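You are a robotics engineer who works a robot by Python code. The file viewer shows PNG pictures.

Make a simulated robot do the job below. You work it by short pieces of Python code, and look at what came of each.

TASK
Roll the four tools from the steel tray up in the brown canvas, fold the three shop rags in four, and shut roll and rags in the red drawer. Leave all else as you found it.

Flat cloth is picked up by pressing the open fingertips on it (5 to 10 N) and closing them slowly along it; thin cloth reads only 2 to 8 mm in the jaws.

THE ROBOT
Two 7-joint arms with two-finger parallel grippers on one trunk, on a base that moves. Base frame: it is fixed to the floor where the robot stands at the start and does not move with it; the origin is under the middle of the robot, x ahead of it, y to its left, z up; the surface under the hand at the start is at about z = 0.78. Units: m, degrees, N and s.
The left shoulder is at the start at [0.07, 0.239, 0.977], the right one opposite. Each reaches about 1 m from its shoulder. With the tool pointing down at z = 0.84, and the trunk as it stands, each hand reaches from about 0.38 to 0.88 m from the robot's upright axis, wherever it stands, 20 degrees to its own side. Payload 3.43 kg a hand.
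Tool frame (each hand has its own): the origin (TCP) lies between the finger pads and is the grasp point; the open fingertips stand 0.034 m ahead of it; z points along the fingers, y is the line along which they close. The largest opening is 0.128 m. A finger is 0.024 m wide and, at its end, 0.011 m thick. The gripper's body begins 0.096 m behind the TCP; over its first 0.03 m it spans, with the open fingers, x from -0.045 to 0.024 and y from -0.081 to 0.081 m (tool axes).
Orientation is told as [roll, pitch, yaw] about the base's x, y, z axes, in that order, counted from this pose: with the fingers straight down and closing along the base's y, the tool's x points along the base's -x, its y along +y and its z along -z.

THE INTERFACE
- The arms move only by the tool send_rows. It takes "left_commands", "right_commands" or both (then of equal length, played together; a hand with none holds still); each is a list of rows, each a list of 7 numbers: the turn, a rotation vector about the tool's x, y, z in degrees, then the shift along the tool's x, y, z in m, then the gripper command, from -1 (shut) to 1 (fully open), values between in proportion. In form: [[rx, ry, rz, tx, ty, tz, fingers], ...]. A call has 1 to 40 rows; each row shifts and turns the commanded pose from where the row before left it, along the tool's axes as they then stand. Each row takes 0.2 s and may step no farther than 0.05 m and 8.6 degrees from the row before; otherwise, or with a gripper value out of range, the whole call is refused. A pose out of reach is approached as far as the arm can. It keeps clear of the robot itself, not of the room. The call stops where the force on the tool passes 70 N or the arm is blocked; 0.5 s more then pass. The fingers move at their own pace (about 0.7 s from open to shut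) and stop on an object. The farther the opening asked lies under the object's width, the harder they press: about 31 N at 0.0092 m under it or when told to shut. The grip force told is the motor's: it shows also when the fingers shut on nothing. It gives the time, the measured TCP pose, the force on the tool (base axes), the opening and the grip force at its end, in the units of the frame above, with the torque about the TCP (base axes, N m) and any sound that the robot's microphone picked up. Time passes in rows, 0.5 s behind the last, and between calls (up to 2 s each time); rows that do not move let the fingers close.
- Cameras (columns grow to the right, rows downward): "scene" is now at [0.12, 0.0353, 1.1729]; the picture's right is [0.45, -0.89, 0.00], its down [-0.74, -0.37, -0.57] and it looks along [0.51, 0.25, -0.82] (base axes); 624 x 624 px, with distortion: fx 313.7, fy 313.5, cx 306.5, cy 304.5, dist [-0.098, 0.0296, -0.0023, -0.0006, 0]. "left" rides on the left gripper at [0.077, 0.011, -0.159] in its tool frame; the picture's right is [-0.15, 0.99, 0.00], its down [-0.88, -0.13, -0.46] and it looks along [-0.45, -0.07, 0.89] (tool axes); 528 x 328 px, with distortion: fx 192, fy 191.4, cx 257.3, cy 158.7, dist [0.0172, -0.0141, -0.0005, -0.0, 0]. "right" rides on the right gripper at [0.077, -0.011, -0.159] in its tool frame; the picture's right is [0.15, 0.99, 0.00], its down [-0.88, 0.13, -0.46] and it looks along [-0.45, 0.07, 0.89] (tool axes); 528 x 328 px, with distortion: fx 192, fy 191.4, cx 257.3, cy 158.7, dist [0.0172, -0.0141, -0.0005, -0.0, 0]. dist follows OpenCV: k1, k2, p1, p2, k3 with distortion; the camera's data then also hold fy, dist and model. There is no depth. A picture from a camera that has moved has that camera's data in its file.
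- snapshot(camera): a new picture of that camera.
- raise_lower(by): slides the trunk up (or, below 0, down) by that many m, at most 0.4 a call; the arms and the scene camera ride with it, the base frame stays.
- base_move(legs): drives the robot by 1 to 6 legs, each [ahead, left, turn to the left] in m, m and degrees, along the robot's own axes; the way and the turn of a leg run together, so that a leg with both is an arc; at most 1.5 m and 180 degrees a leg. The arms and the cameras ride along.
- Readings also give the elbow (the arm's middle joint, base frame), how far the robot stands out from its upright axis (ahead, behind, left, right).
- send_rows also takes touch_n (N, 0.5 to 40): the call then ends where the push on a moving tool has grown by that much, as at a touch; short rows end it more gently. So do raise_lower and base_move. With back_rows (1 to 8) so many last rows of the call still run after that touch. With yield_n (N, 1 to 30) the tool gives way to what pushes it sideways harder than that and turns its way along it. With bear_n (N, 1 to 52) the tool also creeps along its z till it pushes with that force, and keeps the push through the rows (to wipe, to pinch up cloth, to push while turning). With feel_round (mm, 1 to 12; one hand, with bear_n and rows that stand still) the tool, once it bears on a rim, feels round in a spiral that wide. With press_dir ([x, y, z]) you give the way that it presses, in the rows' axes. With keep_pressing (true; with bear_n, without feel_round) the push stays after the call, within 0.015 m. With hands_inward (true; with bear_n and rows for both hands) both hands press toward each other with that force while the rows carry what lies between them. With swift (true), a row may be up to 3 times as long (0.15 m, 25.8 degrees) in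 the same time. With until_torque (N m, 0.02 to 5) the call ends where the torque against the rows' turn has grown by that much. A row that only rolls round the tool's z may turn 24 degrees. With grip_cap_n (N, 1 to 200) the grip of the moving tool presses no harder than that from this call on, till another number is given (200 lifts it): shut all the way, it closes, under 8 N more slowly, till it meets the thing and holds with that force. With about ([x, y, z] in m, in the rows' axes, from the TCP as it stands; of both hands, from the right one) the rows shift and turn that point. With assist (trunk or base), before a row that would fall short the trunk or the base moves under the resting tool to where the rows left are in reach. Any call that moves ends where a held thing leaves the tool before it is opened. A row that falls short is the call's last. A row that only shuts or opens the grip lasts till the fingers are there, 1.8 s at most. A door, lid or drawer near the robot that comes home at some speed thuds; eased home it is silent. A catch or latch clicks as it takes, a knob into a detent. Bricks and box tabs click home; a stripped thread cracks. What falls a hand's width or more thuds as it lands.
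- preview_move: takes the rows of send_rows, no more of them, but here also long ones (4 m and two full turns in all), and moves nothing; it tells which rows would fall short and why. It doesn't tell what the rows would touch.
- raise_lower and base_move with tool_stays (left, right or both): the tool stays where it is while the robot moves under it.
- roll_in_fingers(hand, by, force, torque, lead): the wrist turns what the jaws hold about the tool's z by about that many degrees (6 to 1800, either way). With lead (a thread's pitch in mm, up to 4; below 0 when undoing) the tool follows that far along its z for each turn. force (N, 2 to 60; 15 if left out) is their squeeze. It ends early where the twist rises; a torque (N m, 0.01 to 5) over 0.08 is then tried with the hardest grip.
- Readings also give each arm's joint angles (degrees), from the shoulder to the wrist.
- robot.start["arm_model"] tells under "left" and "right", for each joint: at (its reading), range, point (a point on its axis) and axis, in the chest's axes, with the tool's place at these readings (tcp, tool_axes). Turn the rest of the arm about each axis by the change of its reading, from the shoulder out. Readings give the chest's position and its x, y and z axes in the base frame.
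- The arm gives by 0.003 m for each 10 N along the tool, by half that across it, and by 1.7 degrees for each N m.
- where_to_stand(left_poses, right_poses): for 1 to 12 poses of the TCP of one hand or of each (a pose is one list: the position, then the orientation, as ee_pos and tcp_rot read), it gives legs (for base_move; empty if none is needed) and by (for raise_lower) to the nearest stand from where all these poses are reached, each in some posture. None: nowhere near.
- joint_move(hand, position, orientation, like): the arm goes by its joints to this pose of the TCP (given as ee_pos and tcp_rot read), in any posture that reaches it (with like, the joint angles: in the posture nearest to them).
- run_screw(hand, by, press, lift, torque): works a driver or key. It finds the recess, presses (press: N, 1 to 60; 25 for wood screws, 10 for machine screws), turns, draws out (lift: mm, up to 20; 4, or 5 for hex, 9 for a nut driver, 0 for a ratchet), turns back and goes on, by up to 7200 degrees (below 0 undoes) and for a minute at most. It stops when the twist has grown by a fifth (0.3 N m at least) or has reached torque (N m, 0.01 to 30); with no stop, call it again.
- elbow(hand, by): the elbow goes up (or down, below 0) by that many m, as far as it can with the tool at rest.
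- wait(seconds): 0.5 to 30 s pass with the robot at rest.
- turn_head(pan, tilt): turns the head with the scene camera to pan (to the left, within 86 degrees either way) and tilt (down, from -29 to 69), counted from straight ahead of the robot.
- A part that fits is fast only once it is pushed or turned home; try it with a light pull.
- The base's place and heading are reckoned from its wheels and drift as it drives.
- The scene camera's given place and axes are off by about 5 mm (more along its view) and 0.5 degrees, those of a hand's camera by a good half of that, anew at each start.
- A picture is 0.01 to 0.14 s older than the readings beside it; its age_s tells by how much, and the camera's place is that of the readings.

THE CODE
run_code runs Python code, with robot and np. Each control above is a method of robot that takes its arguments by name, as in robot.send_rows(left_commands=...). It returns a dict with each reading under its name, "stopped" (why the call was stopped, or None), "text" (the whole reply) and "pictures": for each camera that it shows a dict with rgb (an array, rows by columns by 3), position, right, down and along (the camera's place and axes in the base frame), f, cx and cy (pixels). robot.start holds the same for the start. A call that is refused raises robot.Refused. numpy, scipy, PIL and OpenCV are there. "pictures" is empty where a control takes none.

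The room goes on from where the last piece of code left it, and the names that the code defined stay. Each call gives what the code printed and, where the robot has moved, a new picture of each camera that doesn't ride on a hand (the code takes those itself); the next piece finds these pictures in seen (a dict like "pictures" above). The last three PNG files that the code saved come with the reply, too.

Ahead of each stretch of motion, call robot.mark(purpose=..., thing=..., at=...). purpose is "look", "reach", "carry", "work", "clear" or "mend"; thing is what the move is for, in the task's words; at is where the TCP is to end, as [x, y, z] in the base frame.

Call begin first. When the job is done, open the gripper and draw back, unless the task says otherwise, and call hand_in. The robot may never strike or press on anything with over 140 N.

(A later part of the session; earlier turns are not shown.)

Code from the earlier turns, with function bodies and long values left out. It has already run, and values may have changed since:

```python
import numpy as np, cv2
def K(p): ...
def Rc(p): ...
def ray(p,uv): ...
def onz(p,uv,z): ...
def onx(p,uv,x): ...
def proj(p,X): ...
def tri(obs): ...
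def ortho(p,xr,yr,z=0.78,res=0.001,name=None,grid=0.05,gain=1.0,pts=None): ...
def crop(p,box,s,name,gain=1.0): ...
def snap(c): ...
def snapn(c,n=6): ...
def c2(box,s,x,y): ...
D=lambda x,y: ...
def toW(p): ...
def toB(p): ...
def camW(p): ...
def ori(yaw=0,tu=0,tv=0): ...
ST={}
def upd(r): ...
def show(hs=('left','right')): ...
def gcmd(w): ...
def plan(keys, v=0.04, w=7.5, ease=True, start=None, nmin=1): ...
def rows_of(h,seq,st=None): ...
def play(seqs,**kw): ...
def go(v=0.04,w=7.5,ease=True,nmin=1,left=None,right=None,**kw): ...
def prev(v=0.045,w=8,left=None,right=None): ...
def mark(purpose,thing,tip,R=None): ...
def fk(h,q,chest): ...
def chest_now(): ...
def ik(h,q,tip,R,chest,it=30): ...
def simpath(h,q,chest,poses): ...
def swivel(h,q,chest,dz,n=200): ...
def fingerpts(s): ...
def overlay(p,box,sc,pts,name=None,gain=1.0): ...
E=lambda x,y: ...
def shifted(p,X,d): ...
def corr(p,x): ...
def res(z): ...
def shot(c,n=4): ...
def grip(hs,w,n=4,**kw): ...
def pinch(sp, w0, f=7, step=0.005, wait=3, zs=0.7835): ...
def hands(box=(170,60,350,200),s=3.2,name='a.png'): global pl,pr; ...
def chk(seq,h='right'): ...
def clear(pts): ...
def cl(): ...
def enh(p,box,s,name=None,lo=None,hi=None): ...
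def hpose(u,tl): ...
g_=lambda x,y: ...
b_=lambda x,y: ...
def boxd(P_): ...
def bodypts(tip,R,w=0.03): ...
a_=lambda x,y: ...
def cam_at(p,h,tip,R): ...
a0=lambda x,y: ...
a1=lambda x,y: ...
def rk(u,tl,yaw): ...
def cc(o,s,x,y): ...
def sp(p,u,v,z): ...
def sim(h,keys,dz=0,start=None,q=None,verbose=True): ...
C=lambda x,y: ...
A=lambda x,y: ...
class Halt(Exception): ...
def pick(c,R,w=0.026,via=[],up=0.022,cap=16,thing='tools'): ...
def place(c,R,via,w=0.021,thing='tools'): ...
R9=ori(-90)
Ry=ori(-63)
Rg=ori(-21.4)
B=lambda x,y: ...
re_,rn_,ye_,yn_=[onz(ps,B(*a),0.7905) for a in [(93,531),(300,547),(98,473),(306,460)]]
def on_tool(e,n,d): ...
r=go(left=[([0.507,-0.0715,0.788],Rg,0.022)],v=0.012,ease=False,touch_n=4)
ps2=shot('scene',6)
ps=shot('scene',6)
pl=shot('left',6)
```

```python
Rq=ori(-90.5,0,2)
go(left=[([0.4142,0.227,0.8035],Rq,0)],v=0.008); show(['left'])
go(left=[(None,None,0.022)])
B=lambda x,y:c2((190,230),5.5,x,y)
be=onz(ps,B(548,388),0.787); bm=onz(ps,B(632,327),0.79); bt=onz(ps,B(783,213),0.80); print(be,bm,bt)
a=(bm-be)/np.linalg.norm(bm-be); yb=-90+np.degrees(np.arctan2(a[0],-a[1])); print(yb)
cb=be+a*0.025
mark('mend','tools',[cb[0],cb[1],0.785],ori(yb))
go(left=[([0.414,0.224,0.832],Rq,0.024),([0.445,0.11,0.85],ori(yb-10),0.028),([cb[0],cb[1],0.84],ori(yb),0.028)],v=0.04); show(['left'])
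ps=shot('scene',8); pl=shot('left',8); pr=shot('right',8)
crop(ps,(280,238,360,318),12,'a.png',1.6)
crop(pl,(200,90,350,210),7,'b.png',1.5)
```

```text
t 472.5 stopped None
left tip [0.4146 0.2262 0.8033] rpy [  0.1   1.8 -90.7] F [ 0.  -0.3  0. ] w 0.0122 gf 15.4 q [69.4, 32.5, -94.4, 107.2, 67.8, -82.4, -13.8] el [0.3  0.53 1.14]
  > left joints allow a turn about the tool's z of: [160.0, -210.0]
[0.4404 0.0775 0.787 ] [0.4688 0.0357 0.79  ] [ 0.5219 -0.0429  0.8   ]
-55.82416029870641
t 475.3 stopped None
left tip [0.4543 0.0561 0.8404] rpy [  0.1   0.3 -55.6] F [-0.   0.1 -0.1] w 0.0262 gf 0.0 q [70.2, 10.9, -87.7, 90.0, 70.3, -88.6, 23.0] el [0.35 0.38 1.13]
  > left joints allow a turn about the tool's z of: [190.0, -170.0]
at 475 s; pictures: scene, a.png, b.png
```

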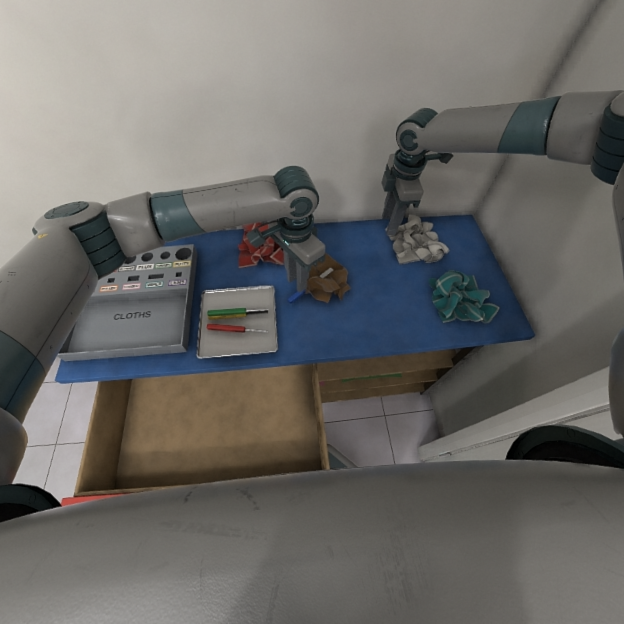

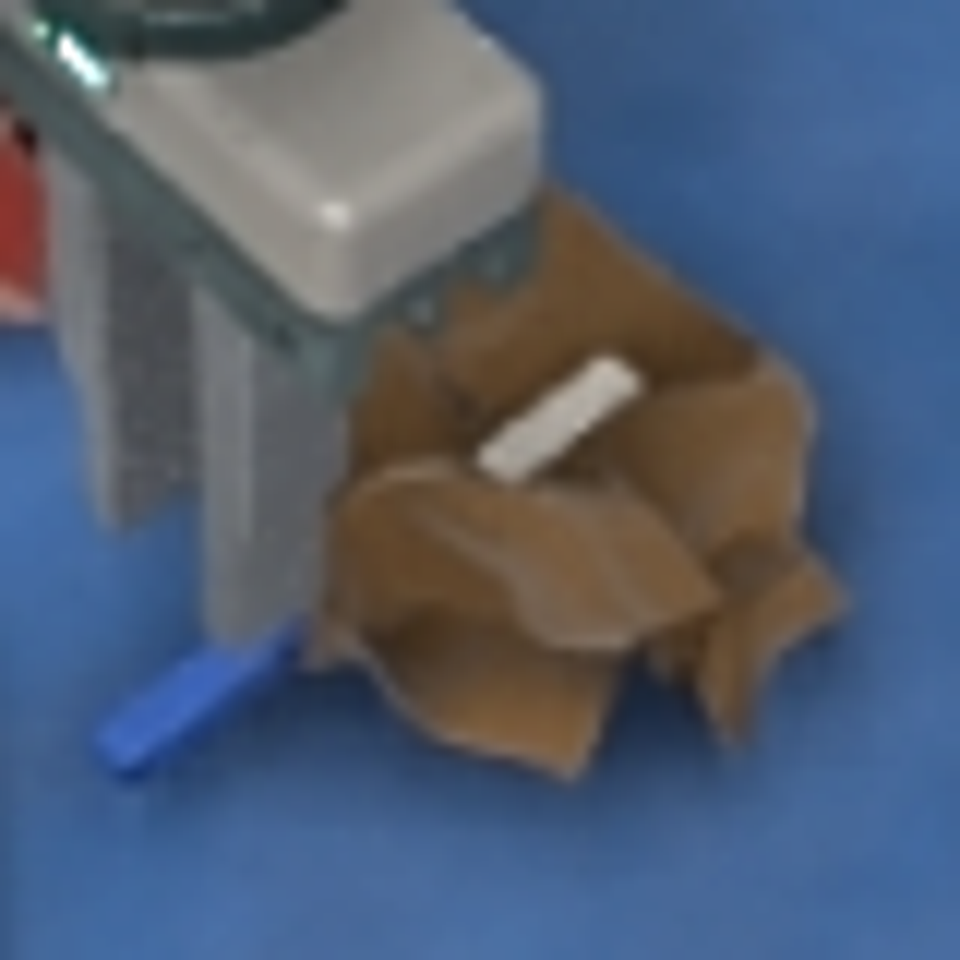

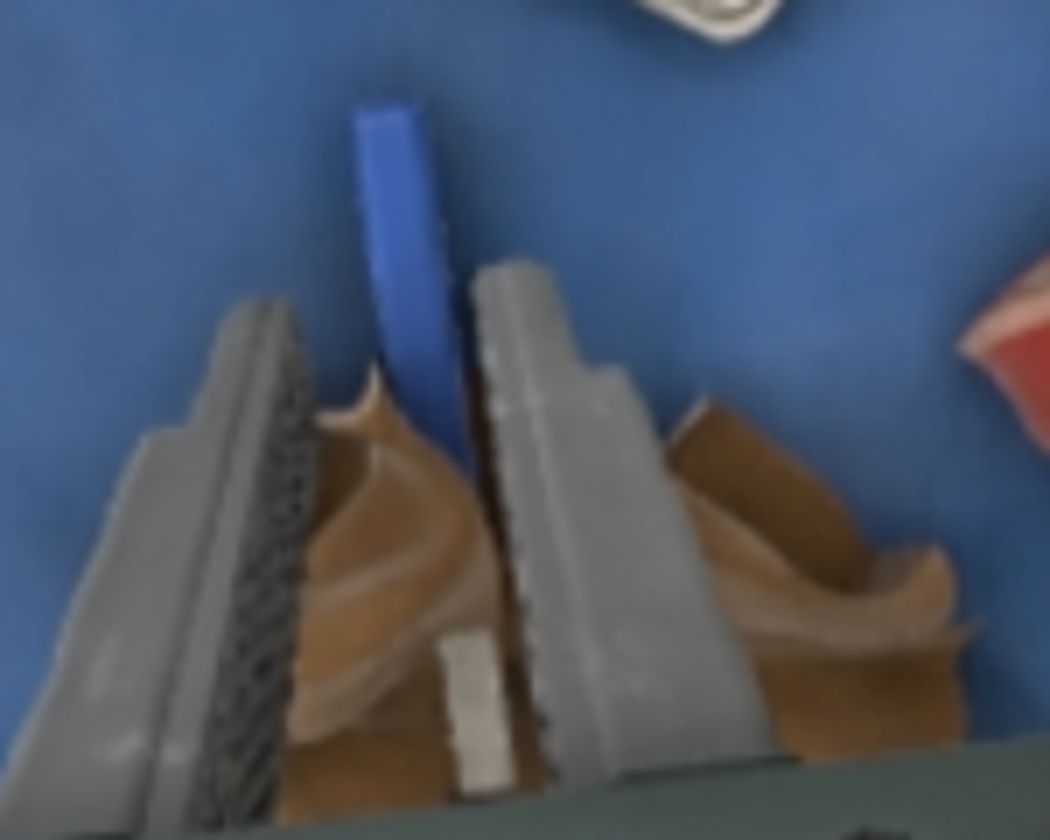

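```python
A=lambda x,y:(pl,c2((200,90),7,x,y)); B=lambda x,y:(ps,c2((280,238),12,x,y))
e_,_=tri([A(388,112),B(112,760)]); t_,err=tri([A(487,793),B(622,368)]); print(e_,t_,err)
e_[2]=0.7875; t_[2]+=0.003
a=(t_-e_)/np.linalg.norm(t_-e_); yb=-90+np.degrees(np.arctan2(a[0],-a[1])); pit=np.degrees(np.arcsin(a[2])); print(yb,pit)
h=a[:2]/np.linalg.norm(a[:2]); Rb=ori(yb,pit*h[0],pit*h[1]); print(Rb[:,0],a)
cb=e_+a*0.03+Rb[:,2]*0.005; print(cb)
go(left=[(cb-Rb[:,2]*0.02,Rb,0.026)],v=0.025,ease=False)
r=go(left=[(cb,Rb,0.026)],v=0.012,ease=False,touch_n=4); show(['left'])
if r['stopped']: raise Halt()
go(left=[(None,None,0.0)],grip_cap_n=31); show(['left'])
go(left=[(cb-a*0.02+[0,0,0.008],Rb,0),(cb-a*0.055+[0,0,0.026],Rb,0)],v=0.014); show(['left'])
ps=shot('scene',6); pl=shot('left',6)
crop(ps,(250,238,360,338),9,'a.png',1.6)
crop(pl,(200,90,350,210),6,'b.png',1.5)
```

```text
[0.4414 0.0778 0.7824] [ 0.5228 -0.0422  0.7996] [array([0., 0.]), array([-0.,  0.])]
-55.83803875354987 5.933762918820608
[-0.5585  0.823  -0.1034] [ 0.5585 -0.823   0.1034]
[0.4584 0.0527 0.7856]
t 477.6 stopped None
left tip [0.4583 0.053  0.7854] rpy [  0.   -5.9 -56. ] F [ 0.4 -0.4  0. ] w 0.0262 gf 0.1 q [64.7, 13.3, -88.8, 90.2, 62.9, -79.9, 21.6] el [0.34 0.4  1.1 ]
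  > left joints allow a turn about the tool's z of: [200.0, -190.0]
t 478.2 stopped None
left tip [0.4582 0.0524 0.7855] rpy [ -0.3  -6.2 -55.9] F [-0.6  0.1  0.9] w 0.0129 gf 30.7 q [64.6, 13.4, -88.6, 90.2, 63.0, -79.6, 21.4] el [0.33 0.4  1.1 ]
  > left joints allow a turn about the tool's z of: [200.0, -190.0]
t 479.9 stopped None
left tip [0.4283 0.0976 0.8061] rpy [  0.3  -6.1 -56. ] F [ 0.  -0.7 -0.3] w 0.0129 gf 30.9 q [65.5, 20.4, -89.1, 101.7, 62.7, -81.8, 25.7] el [0.33 0.45 1.11]
  > left joints allow a turn about the tool's z of: [210.0, -180.0]
at 480 s; pictures: scene, a.png, b.png
```

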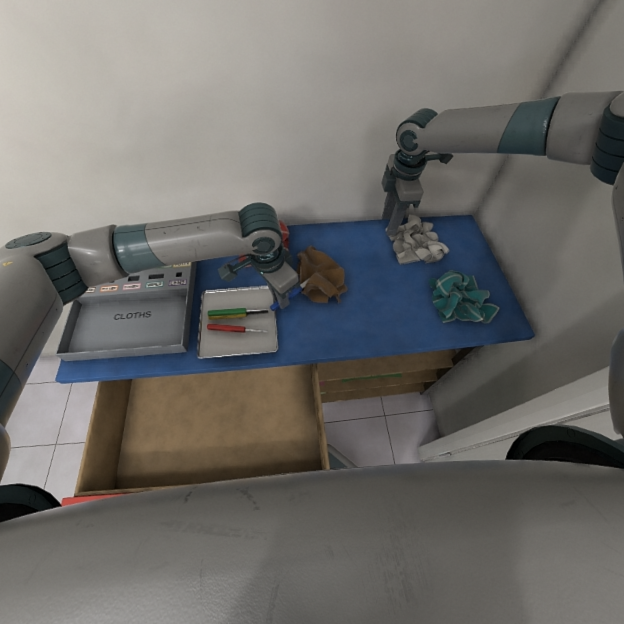

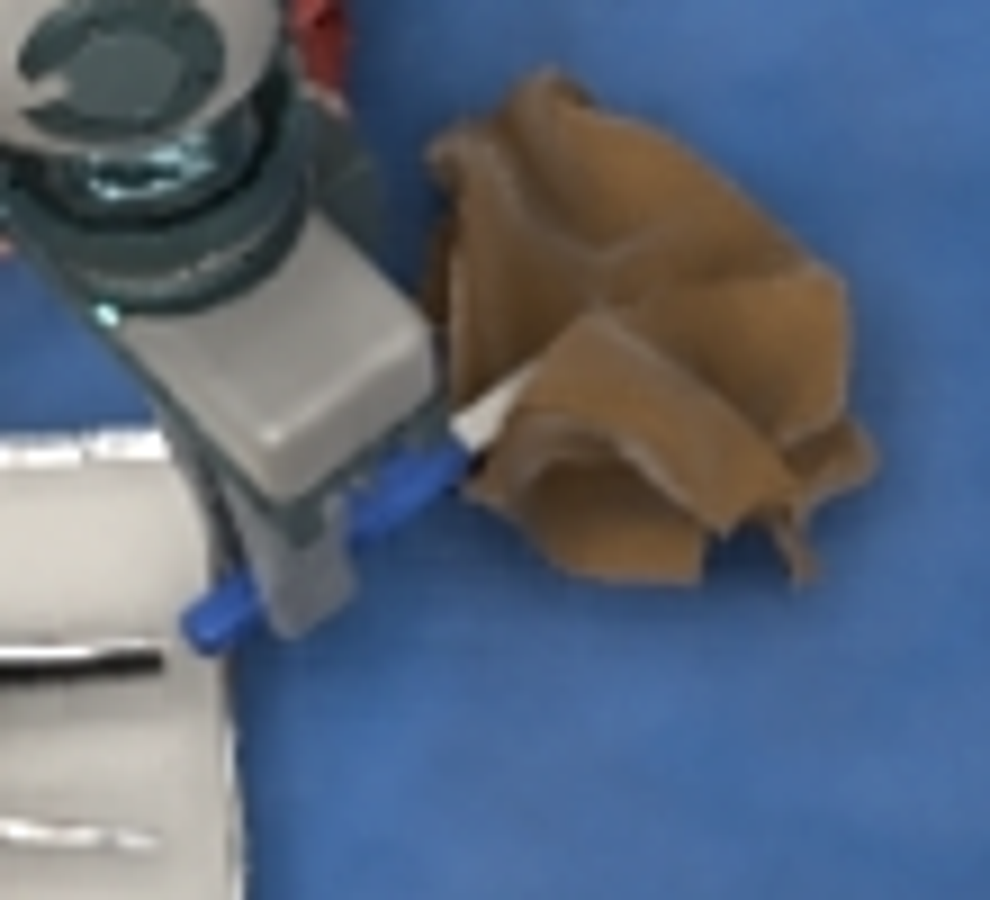

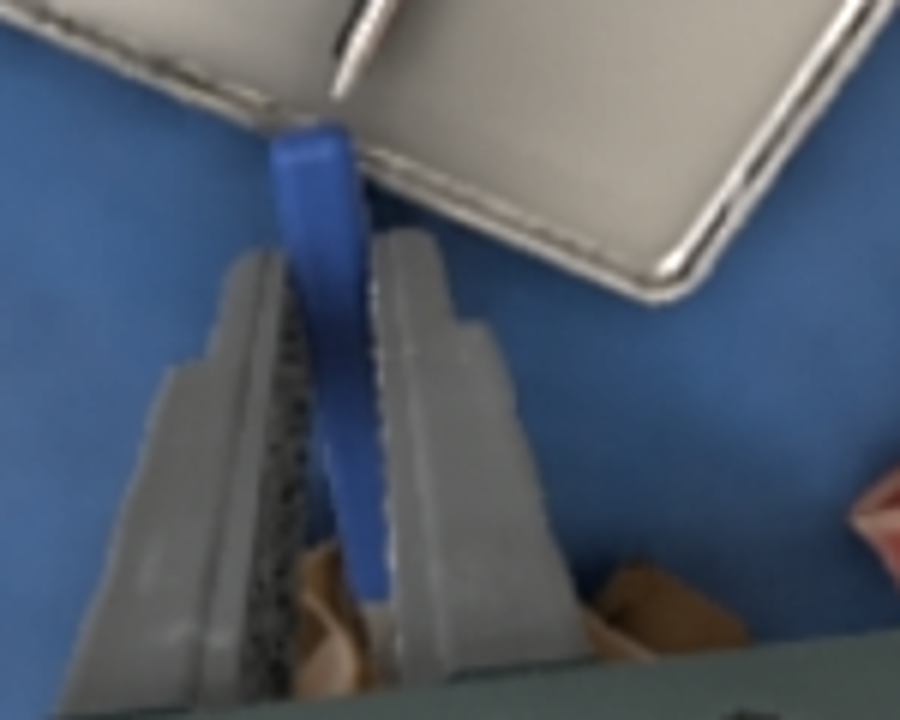

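```python
t=ST['left']['tip']
go(left=[(t-a*0.02+[0,0,0.014],Rb,0),(t-a*0.062+[0,0,0.032],Rb,0)],v=0.016); show(['left'])
ps=shot('scene',6); pl=shot('left',6)
crop(ps,(195,238,360,358),6.5,'a.png',1.5)
crop(pl,(130,20,350,210),5,'b.png',1.2)
```

```text
t 481.7 stopped None
left tip [0.3934 0.1485 0.8315] rpy [ -0.1  -5.6 -55.4] F [-0.1 -0.3 -0.7] w 0.0129 gf 31.0 q [65.9, 28.1, -88.0, 112.9, 63.8, -84.5, 29.0] el [0.31 0.5  1.12]
  > left joints allow a turn about the tool's z of: [210.0, -160.0]
at 482 s; pictures: scene, a.png, b.png
```

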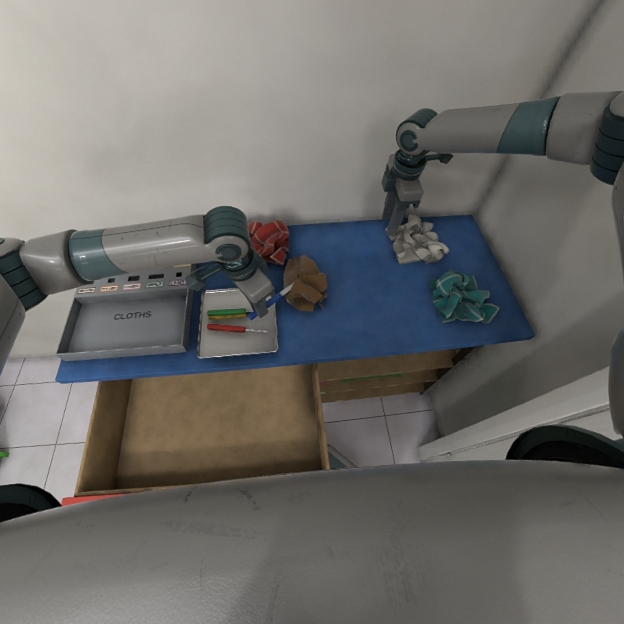

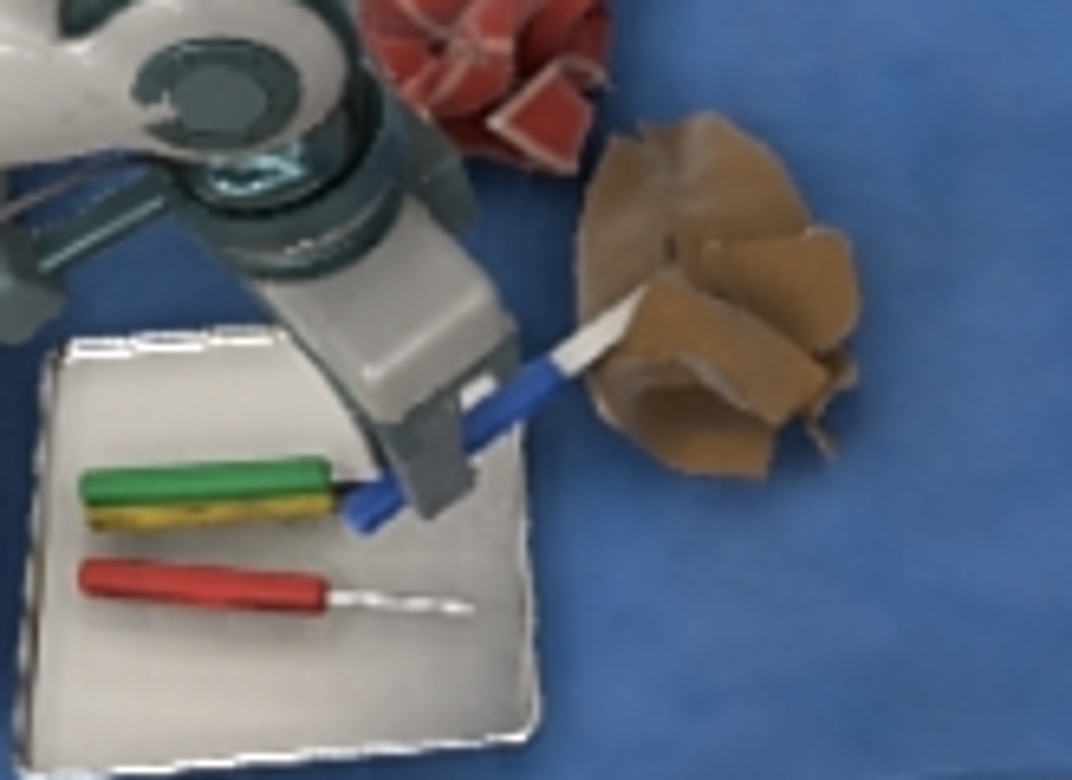

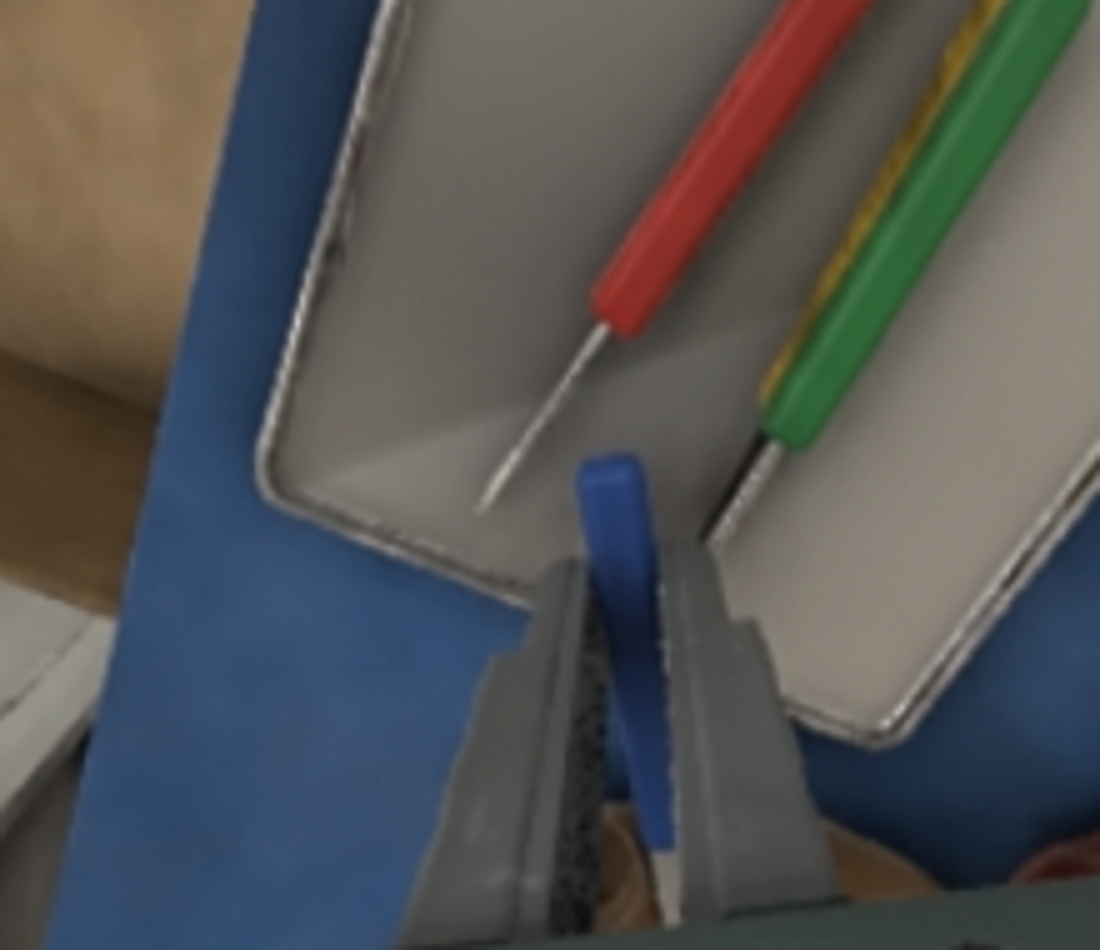

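```python
mark('mend','brown canvas',[0.42,0.0,0.782],ori(45))
keys={'right':[([0.52,-0.12,0.875],ori(75),0.046),([0.425,-0.015,0.855],ori(50),0.046)]}
sq=plan(keys,v=0.04); chk(sq['right']); play(sq); show(['right'])
pr=shot('right',8); ps=shot('scene',8)
crop(pr,(190,90,340,220),7,'a.png',1.6)
crop(ps,(265,245,345,325),11,'b.png',1.6)
ortho(pr,(0.37,0.60),(-0.08,0.12),z=0.785,res=0.00025,grid=0.02,gain=1.5,name='c.png')
```

```text
right clear 0.086 err 0.000 [  94.   25. -120.  107.   84.  -62.   33.]
t 484.4 stopped None
right tip [ 0.425  -0.0145  0.8546] rpy [ 0.1  0.2 50.2] F [0.1 0.2 0.5] w 0.0445 gf 0.1 q [93.8, 25.0, -119.8, 107.7, 84.3, -62.2, 33.3] el [ 0.35 -0.3   1.29]
  > right joints allow a turn about the tool's z of: [140.0, -200.0]
at 484 s; pictures: scene, a.png, b.png, c.png
```

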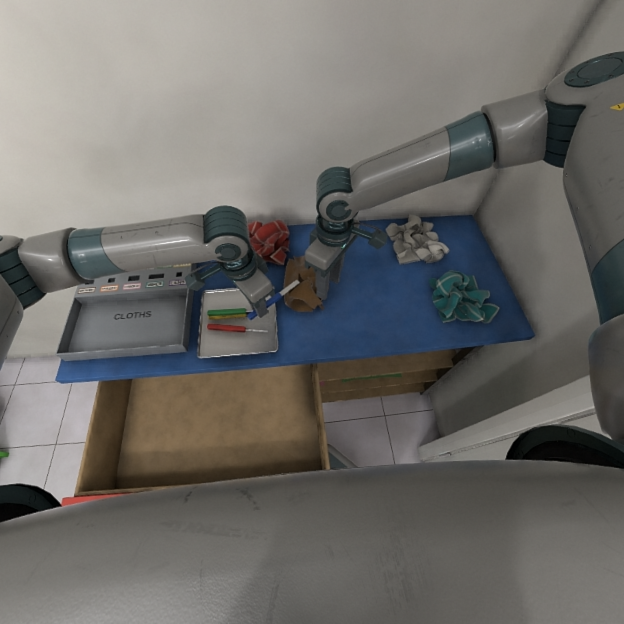

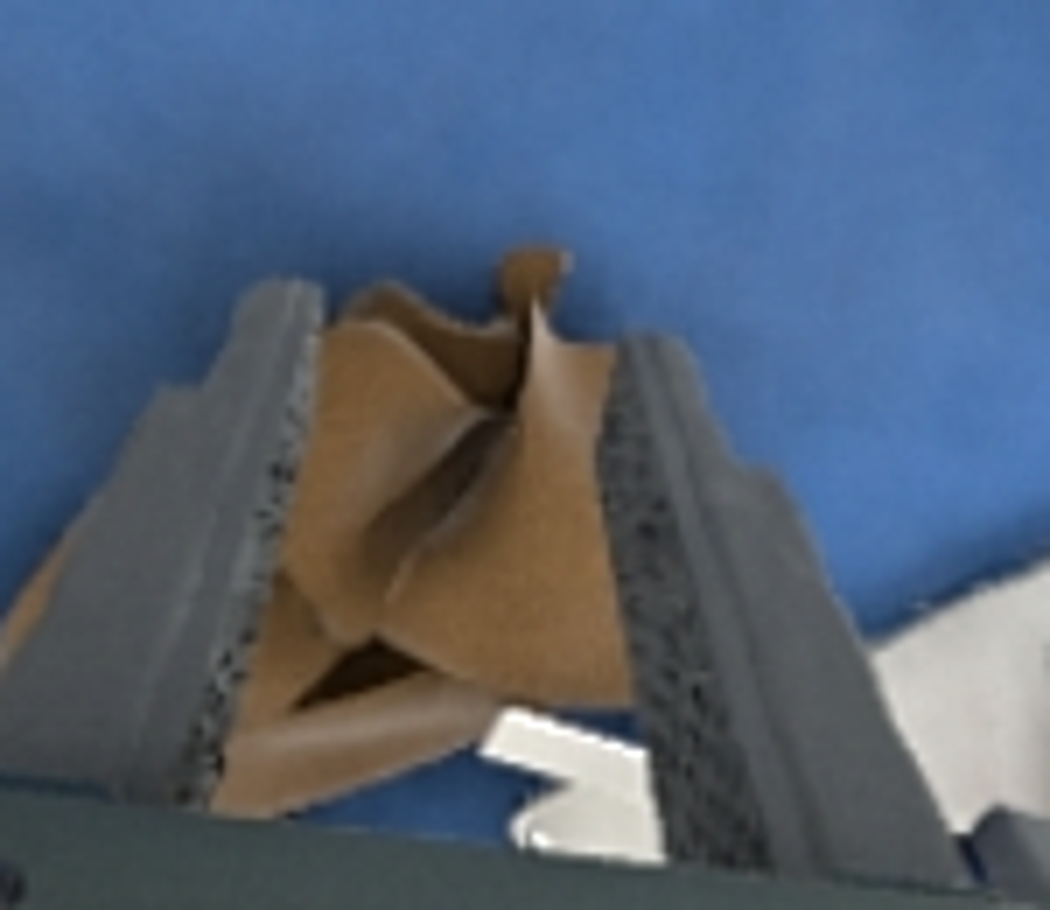

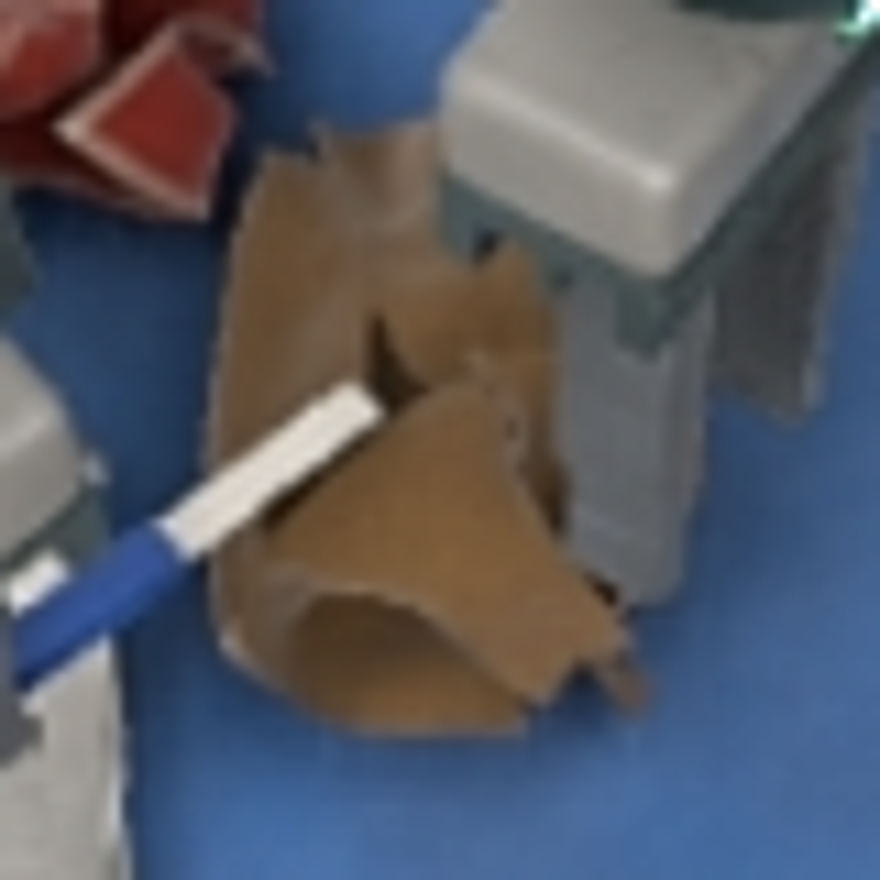

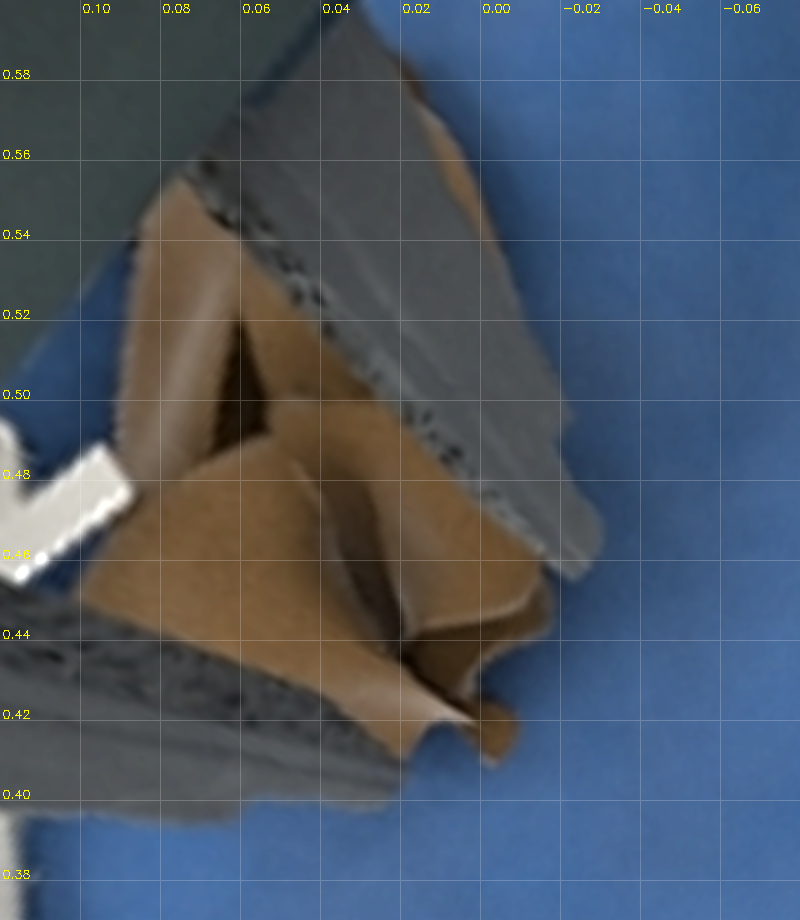

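```python
pl=shot('left',6)
ortho(pl,(0.33,0.46),(0.11,0.31),z=0.793,res=0.0002,grid=0.01,gain=1.2,name='a.png')
```

```text
at 484 s; pictures: a.png
```

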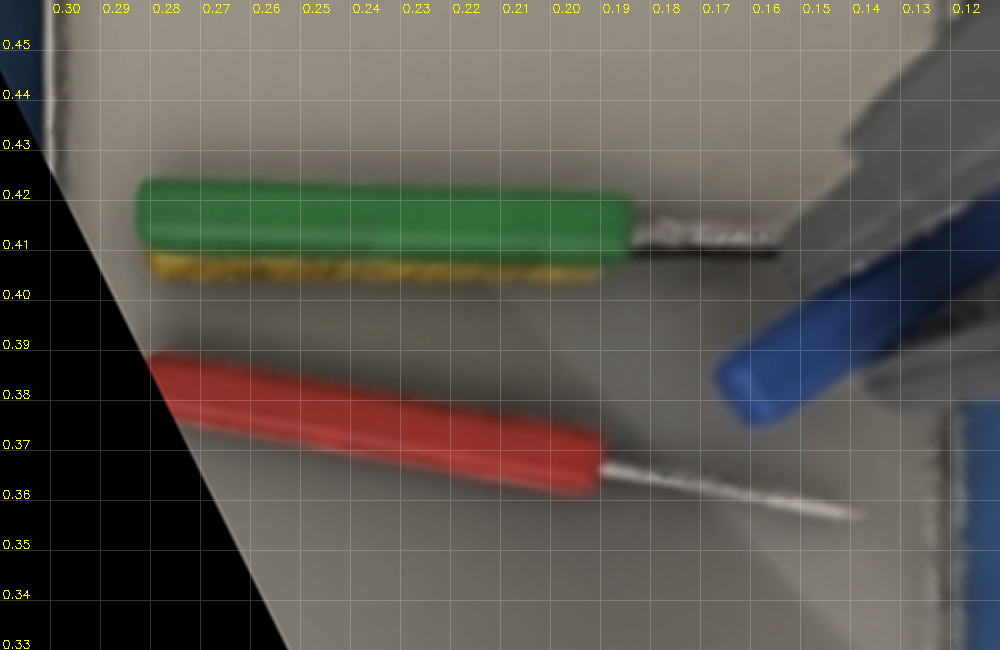

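```python
Rr=ori(-100)
mark('mend','tools',[0.378,0.2515,0.80],Rr)
go(left=[([0.385,0.215,0.838],ori(-80,1,-2),0),([0.378,0.2515,0.822],Rr,0),([0.378,0.2515,0.812],Rr,0)],v=0.03)
r=go(left=[([0.378,0.2515,0.8002],Rr,0)],v=0.01,ease=False,touch_n=3); show(['left'])
ps=shot('scene',6); pl=shot('left',6)
crop(ps,(195,280,290,360),10,'a.png',1.2)
crop(pl,(190,70,330,210),6,'b.png',1.2)
```

```text
t 488.2 stopped None
left tip [0.3783 0.2509 0.8017] rpy [  0.3  -0.3 -99.9] F [ 0.3 -0.7  1.2] w 0.0129 gf 30.5 q [69.8, 38.2, -97.4, 114.7, 66.6, -78.8, -20.4] el [0.28 0.57 1.15]
  > left joints allow a turn about the tool's z of: [160.0, -210.0]
at 488 s; pictures: scene, a.png, b.png
```

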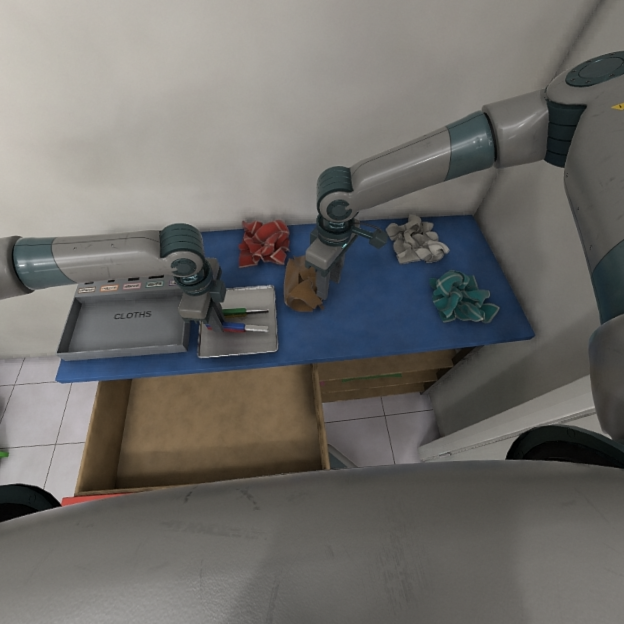

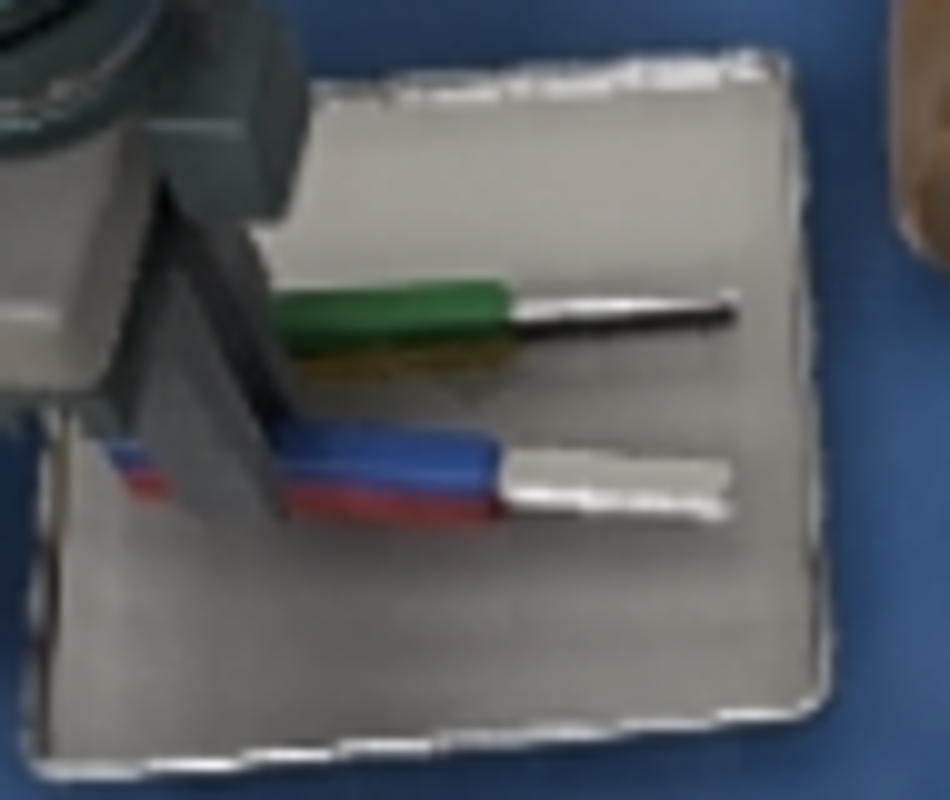

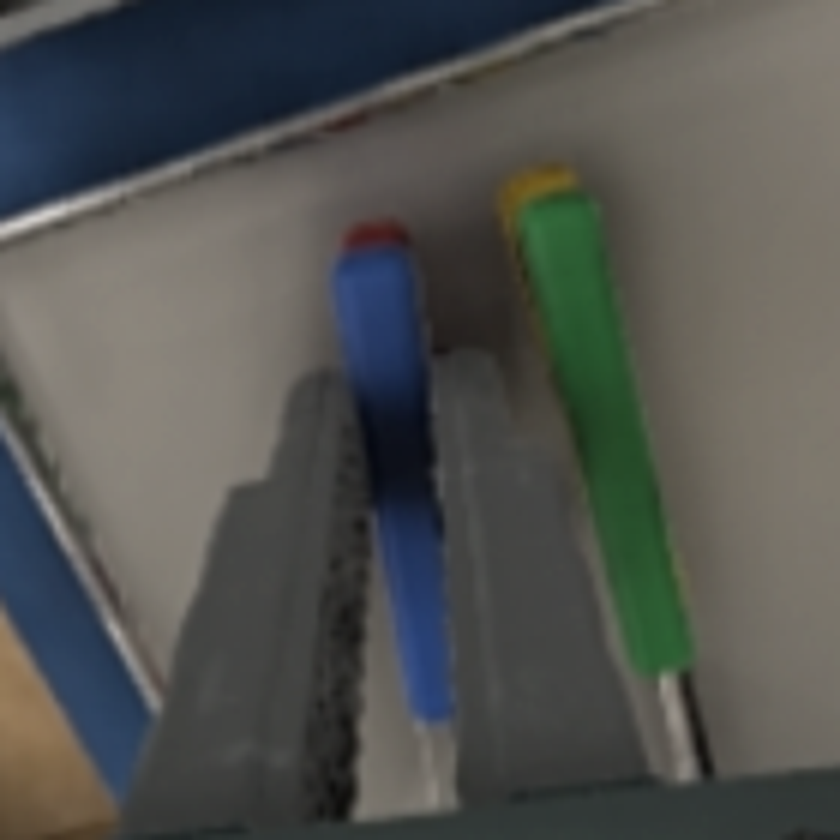

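```python
go(left=[(None,None,0.019)],grip_cap_n=200)
mark('mend','brown canvas',[0.47,0.12,0.85],ori(-80))
go(left=[([0.378,0.25,0.835],Rr,0.02),([0.43,0.19,0.87],ori(-88),0.04),([0.475,0.145,0.87],ori(-85,0,-10),0.07)],v=0.035); show(['left'])
pl=shot('left',8); pr=shot('right',8); ps=shot('scene',8)
crop(pl,(180,100,340,215),7,'a.png',1.6)
crop(ps,(265,245,345,325),11,'b.png',1.6)
```

```text
t 491.6 stopped None
left tip [0.4748 0.1448 0.8689] rpy [ -1.1  -9.9 -84.9] F [-0.8 -0.8  0. ] w 0.0699 gf 0.1 q [72.6, 27.3, -86.6, 98.1, 77.4, -78.2, -15.0] el [0.33 0.5  1.16]
  > left joints allow a turn about the tool's z of: [150.0, -190.0]
at 492 s; pictures: scene, a.png, b.png
```

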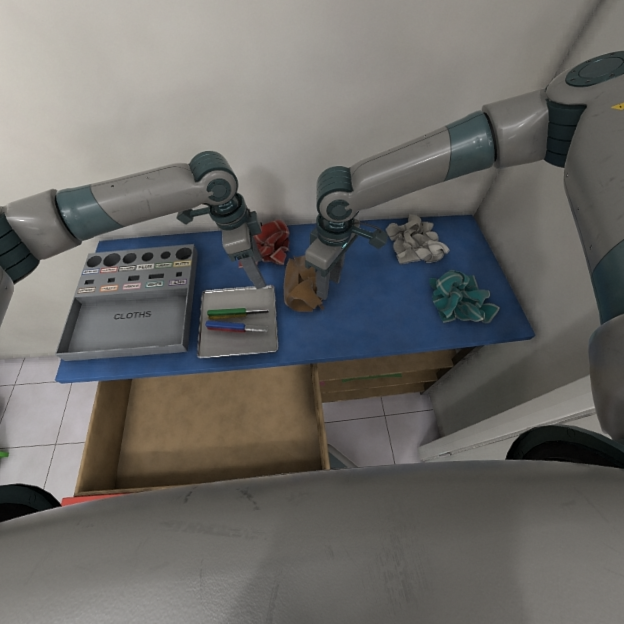

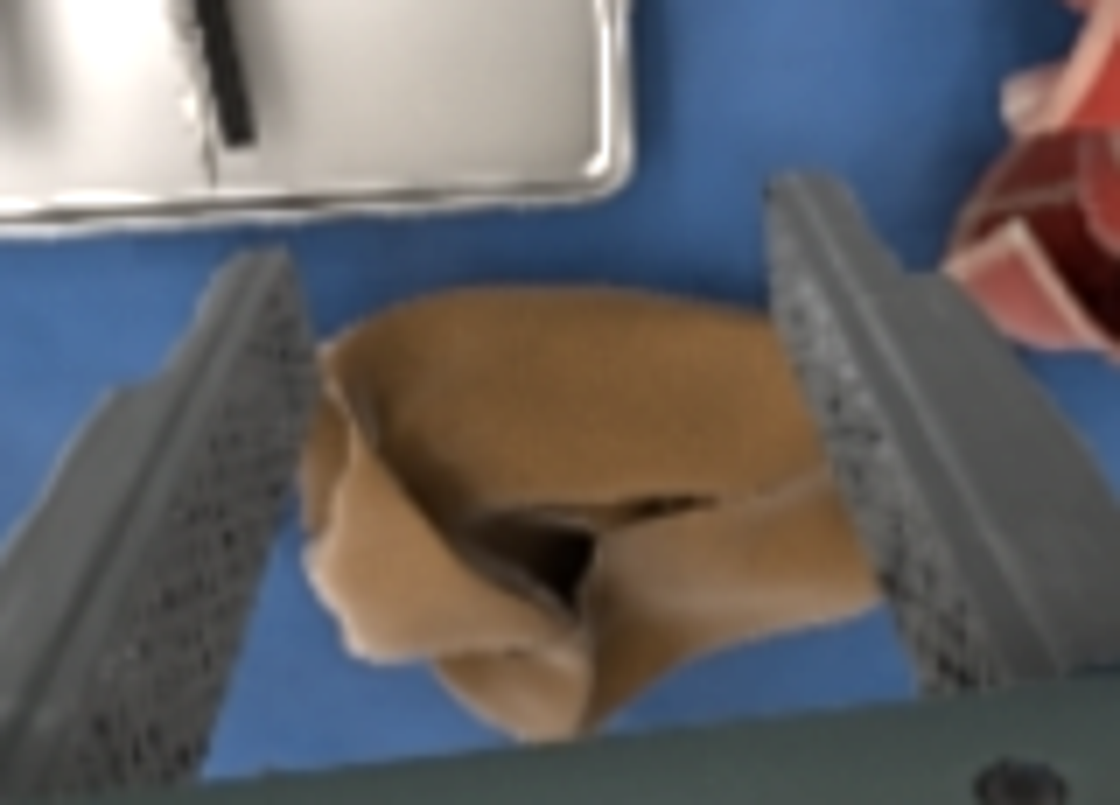

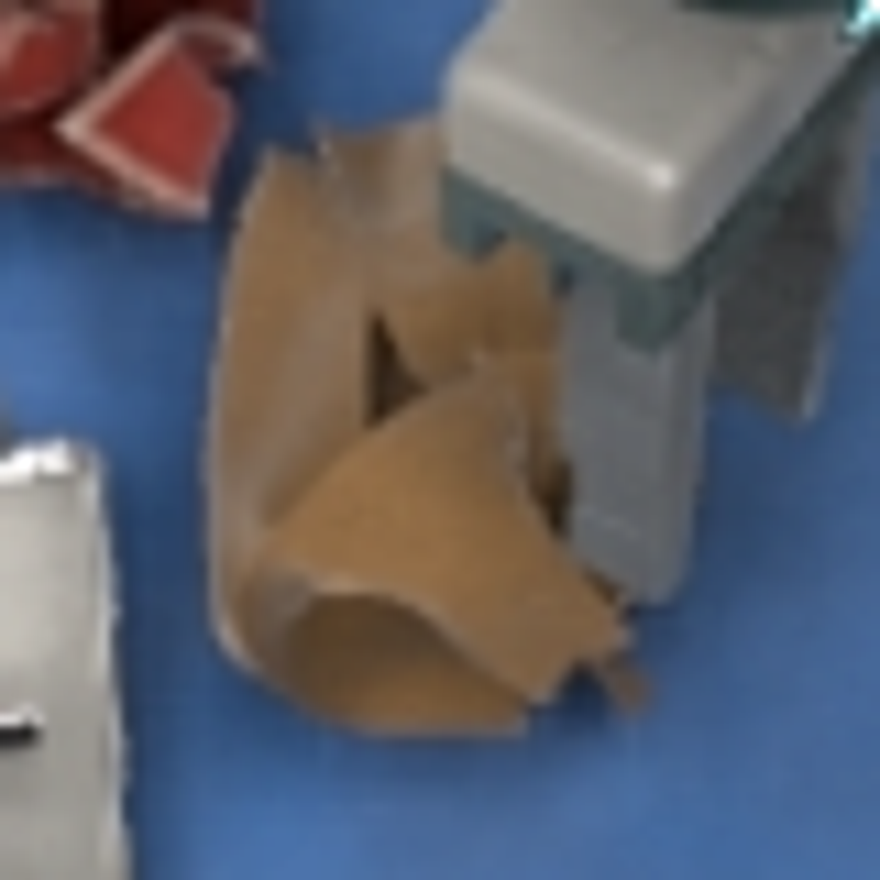

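```python
mark('look','brown canvas',[0.395,0.005,0.835],ori(20))
keys={'right':[([0.392,0.005,0.835],ori(20,8,0),0.10)]}
sq=plan(keys,v=0.03); chk(sq['right']); play(sq); show(['right'])
pr=shot('right',10); ps=shot('scene',8)
crop(pr,(200,110,320,205),9,'a.png',1.7)
crop(ps,(265,245,345,325),11,'b.png',1.6)
```

```text
right clear 0.134 err 0.000 [  90.   24. -119.  117.   66.  -65.   81.]
t 493.3 stopped None
right tip [0.3924 0.0049 0.8345] rpy [-2.8 -7.8 20. ] F [ 0.5 -0.1  0.6] w 0.1003 gf 0.0 q [89.7, 23.8, -119.7, 117.7, 65.6, -65.5, 82.0] el [ 0.36 -0.3   1.26]
  > right joints allow a turn about the tool's z of: [120.0, -270.0]
at 493 s; pictures: scene, a.png, b.png
```

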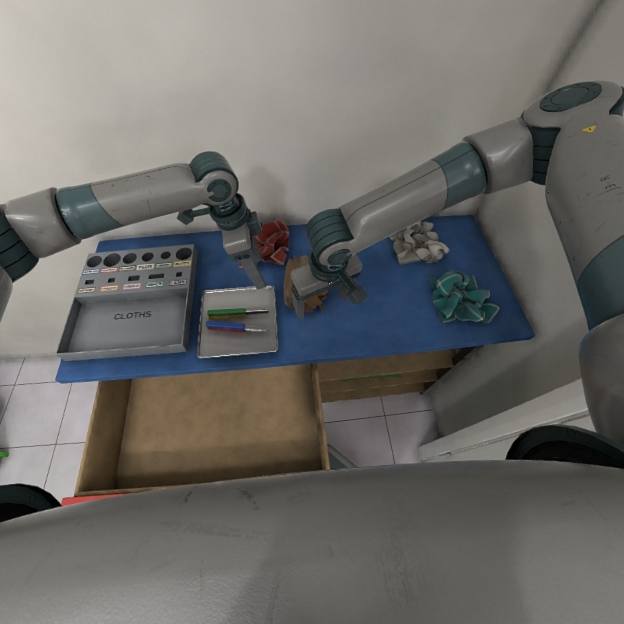

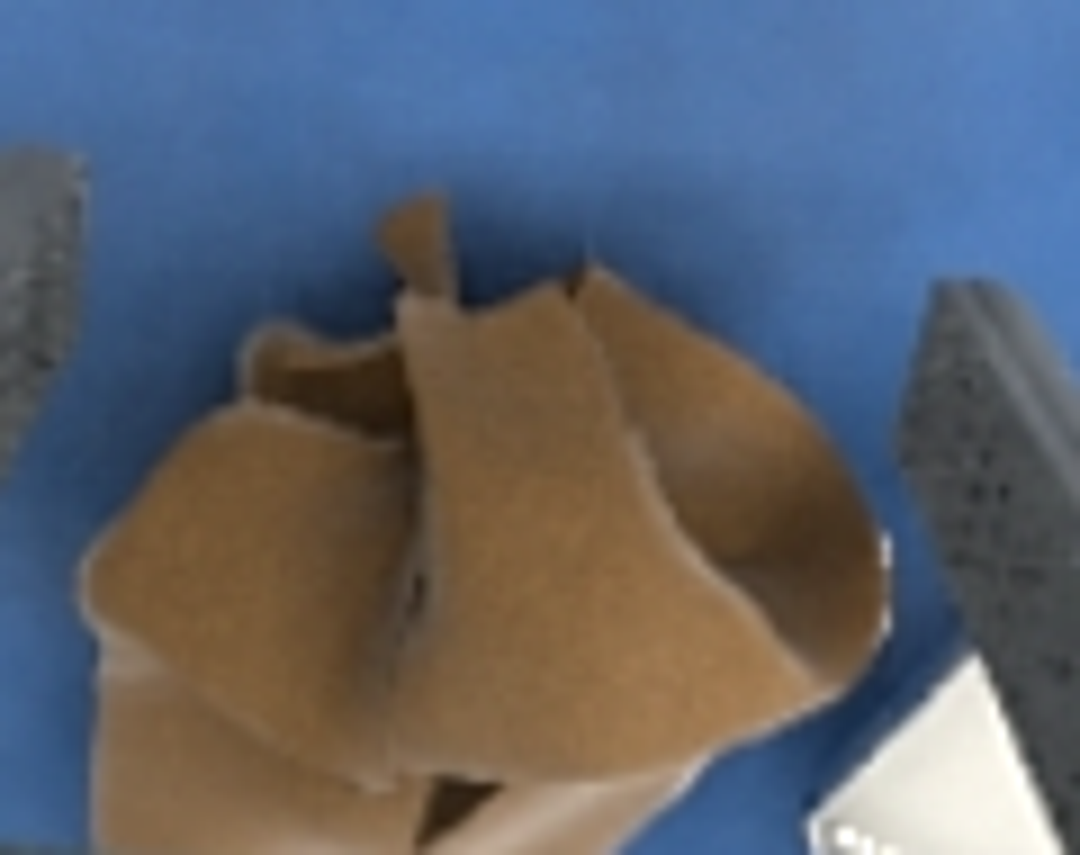

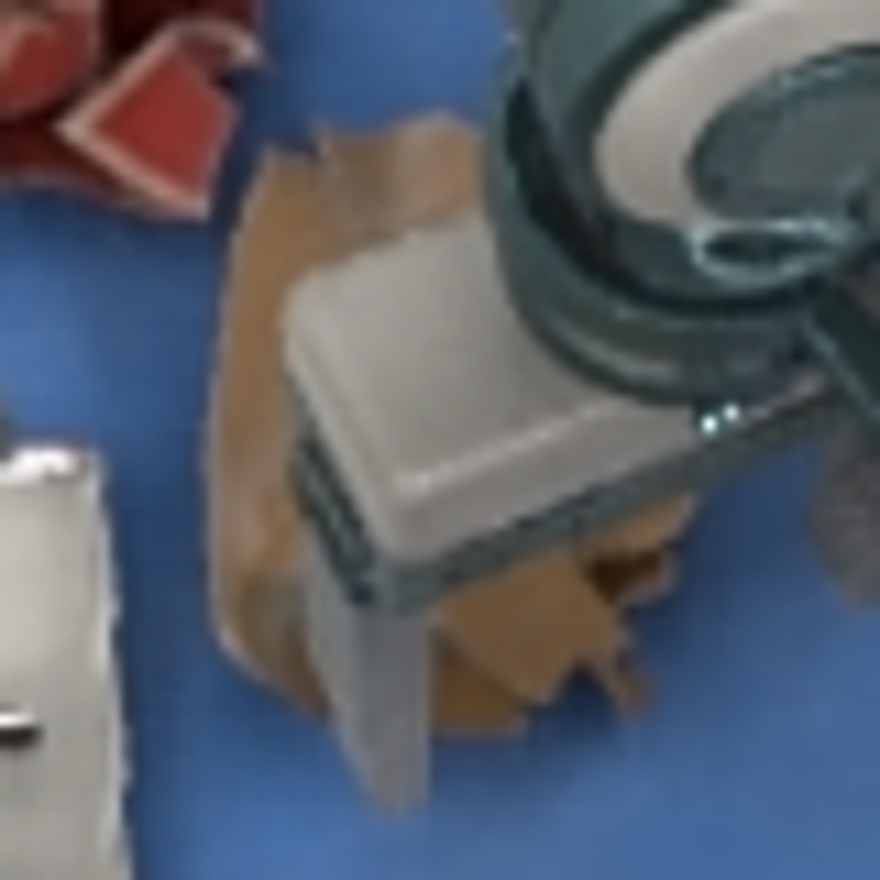

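```python
C=lambda x,y:(pr,c2((200,110),9,x,y)); B=lambda x,y:(ps,c2((265,245),11,x,y))
for nm,a,b in [('C2',C(562,285),B(535,702)),('C3',C(400,300),B(630,632)),('C1',C(595,265),B(527,730)),('C4',C(440,193),B(640,712))]:
    X,e=tri([a,b]); print(nm,X.round(4),e)
```

```text
C2 [0.4114 0.0194 0.7858] [array([ 0. , -0.1]), array([-0., -0.])]
C3 [ 0.4182 -0.0027  0.8009] [array([-0.1,  0.4]), array([0. , 0.2])]
C1 [0.4057 0.0221 0.7847] [array([ 0.1, -0.6]), array([-0.1, -0.3])]
C4 [ 0.4056 -0.0039  0.788 ] [array([ 0. , -0.3]), array([-0.1, -0.1])]
at 493 s; pictures: none, as the robot has not moved
```

```python
RR=ori(8,12,0)
mark('mend','brown canvas',[0.4045,-0.005,0.783],RR)
go(right=[([0.397,-0.005,0.812],RR,0.026),([0.402,-0.005,0.797],RR,0.024)],v=0.02)
pinch({'right':((0.4045,-0.005),RR,0)},0.024,f=5,step=0.007,wait=1,zs=0.7855)
keys={'right':[([0.40,-0.015,0.805],ori(15,8),0),([0.42,-0.07,0.86],ori(45,2),0),([0.47,-0.13,0.90],ori(75),0)]}
sq=plan(keys,v=0.022); c_,e_=chk(sq['right'])
if c_>0.02: play(sq); show(['right'])
ps=shot('scene',6); crop(ps,(265,215,405,335),8,'a.png',1.6)
hands((130,50,390,230),3.4,'b.png')
```

```text
t 498.2 stopped None
right tip [ 0.4055 -0.0046  0.7824] rpy [ -1.2 -11.8   7.7] F [-0.6  1.7  2.9] w 0.0011 gf 30.8 q [82.2, 25.3, -119.3, 114.4, 55.0, -65.6, 94.5] el [ 0.35 -0.31  1.21]
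  > right joints allow a turn about the tool's z of: [150.0, -280.0]
right clear 0.072 err 0.000 [ 100.   37. -122.  104.   92.  -63.  -10.]
t 500.9 stopped None
right tip [ 0.4699 -0.1303  0.8989] rpy [-0.2  0.1 75.1] F [-0.3  0.5  0.2] w 0.0011 gf 30.9 q [101.0, 37.3, -123.0, 105.4, 91.4, -62.5, -9.5] el [ 0.31 -0.39  1.33]
  > right joints allow a turn about the tool's z of: [180.0, -160.0]
at 502 s; pictures: scene, a.png, b.png
```

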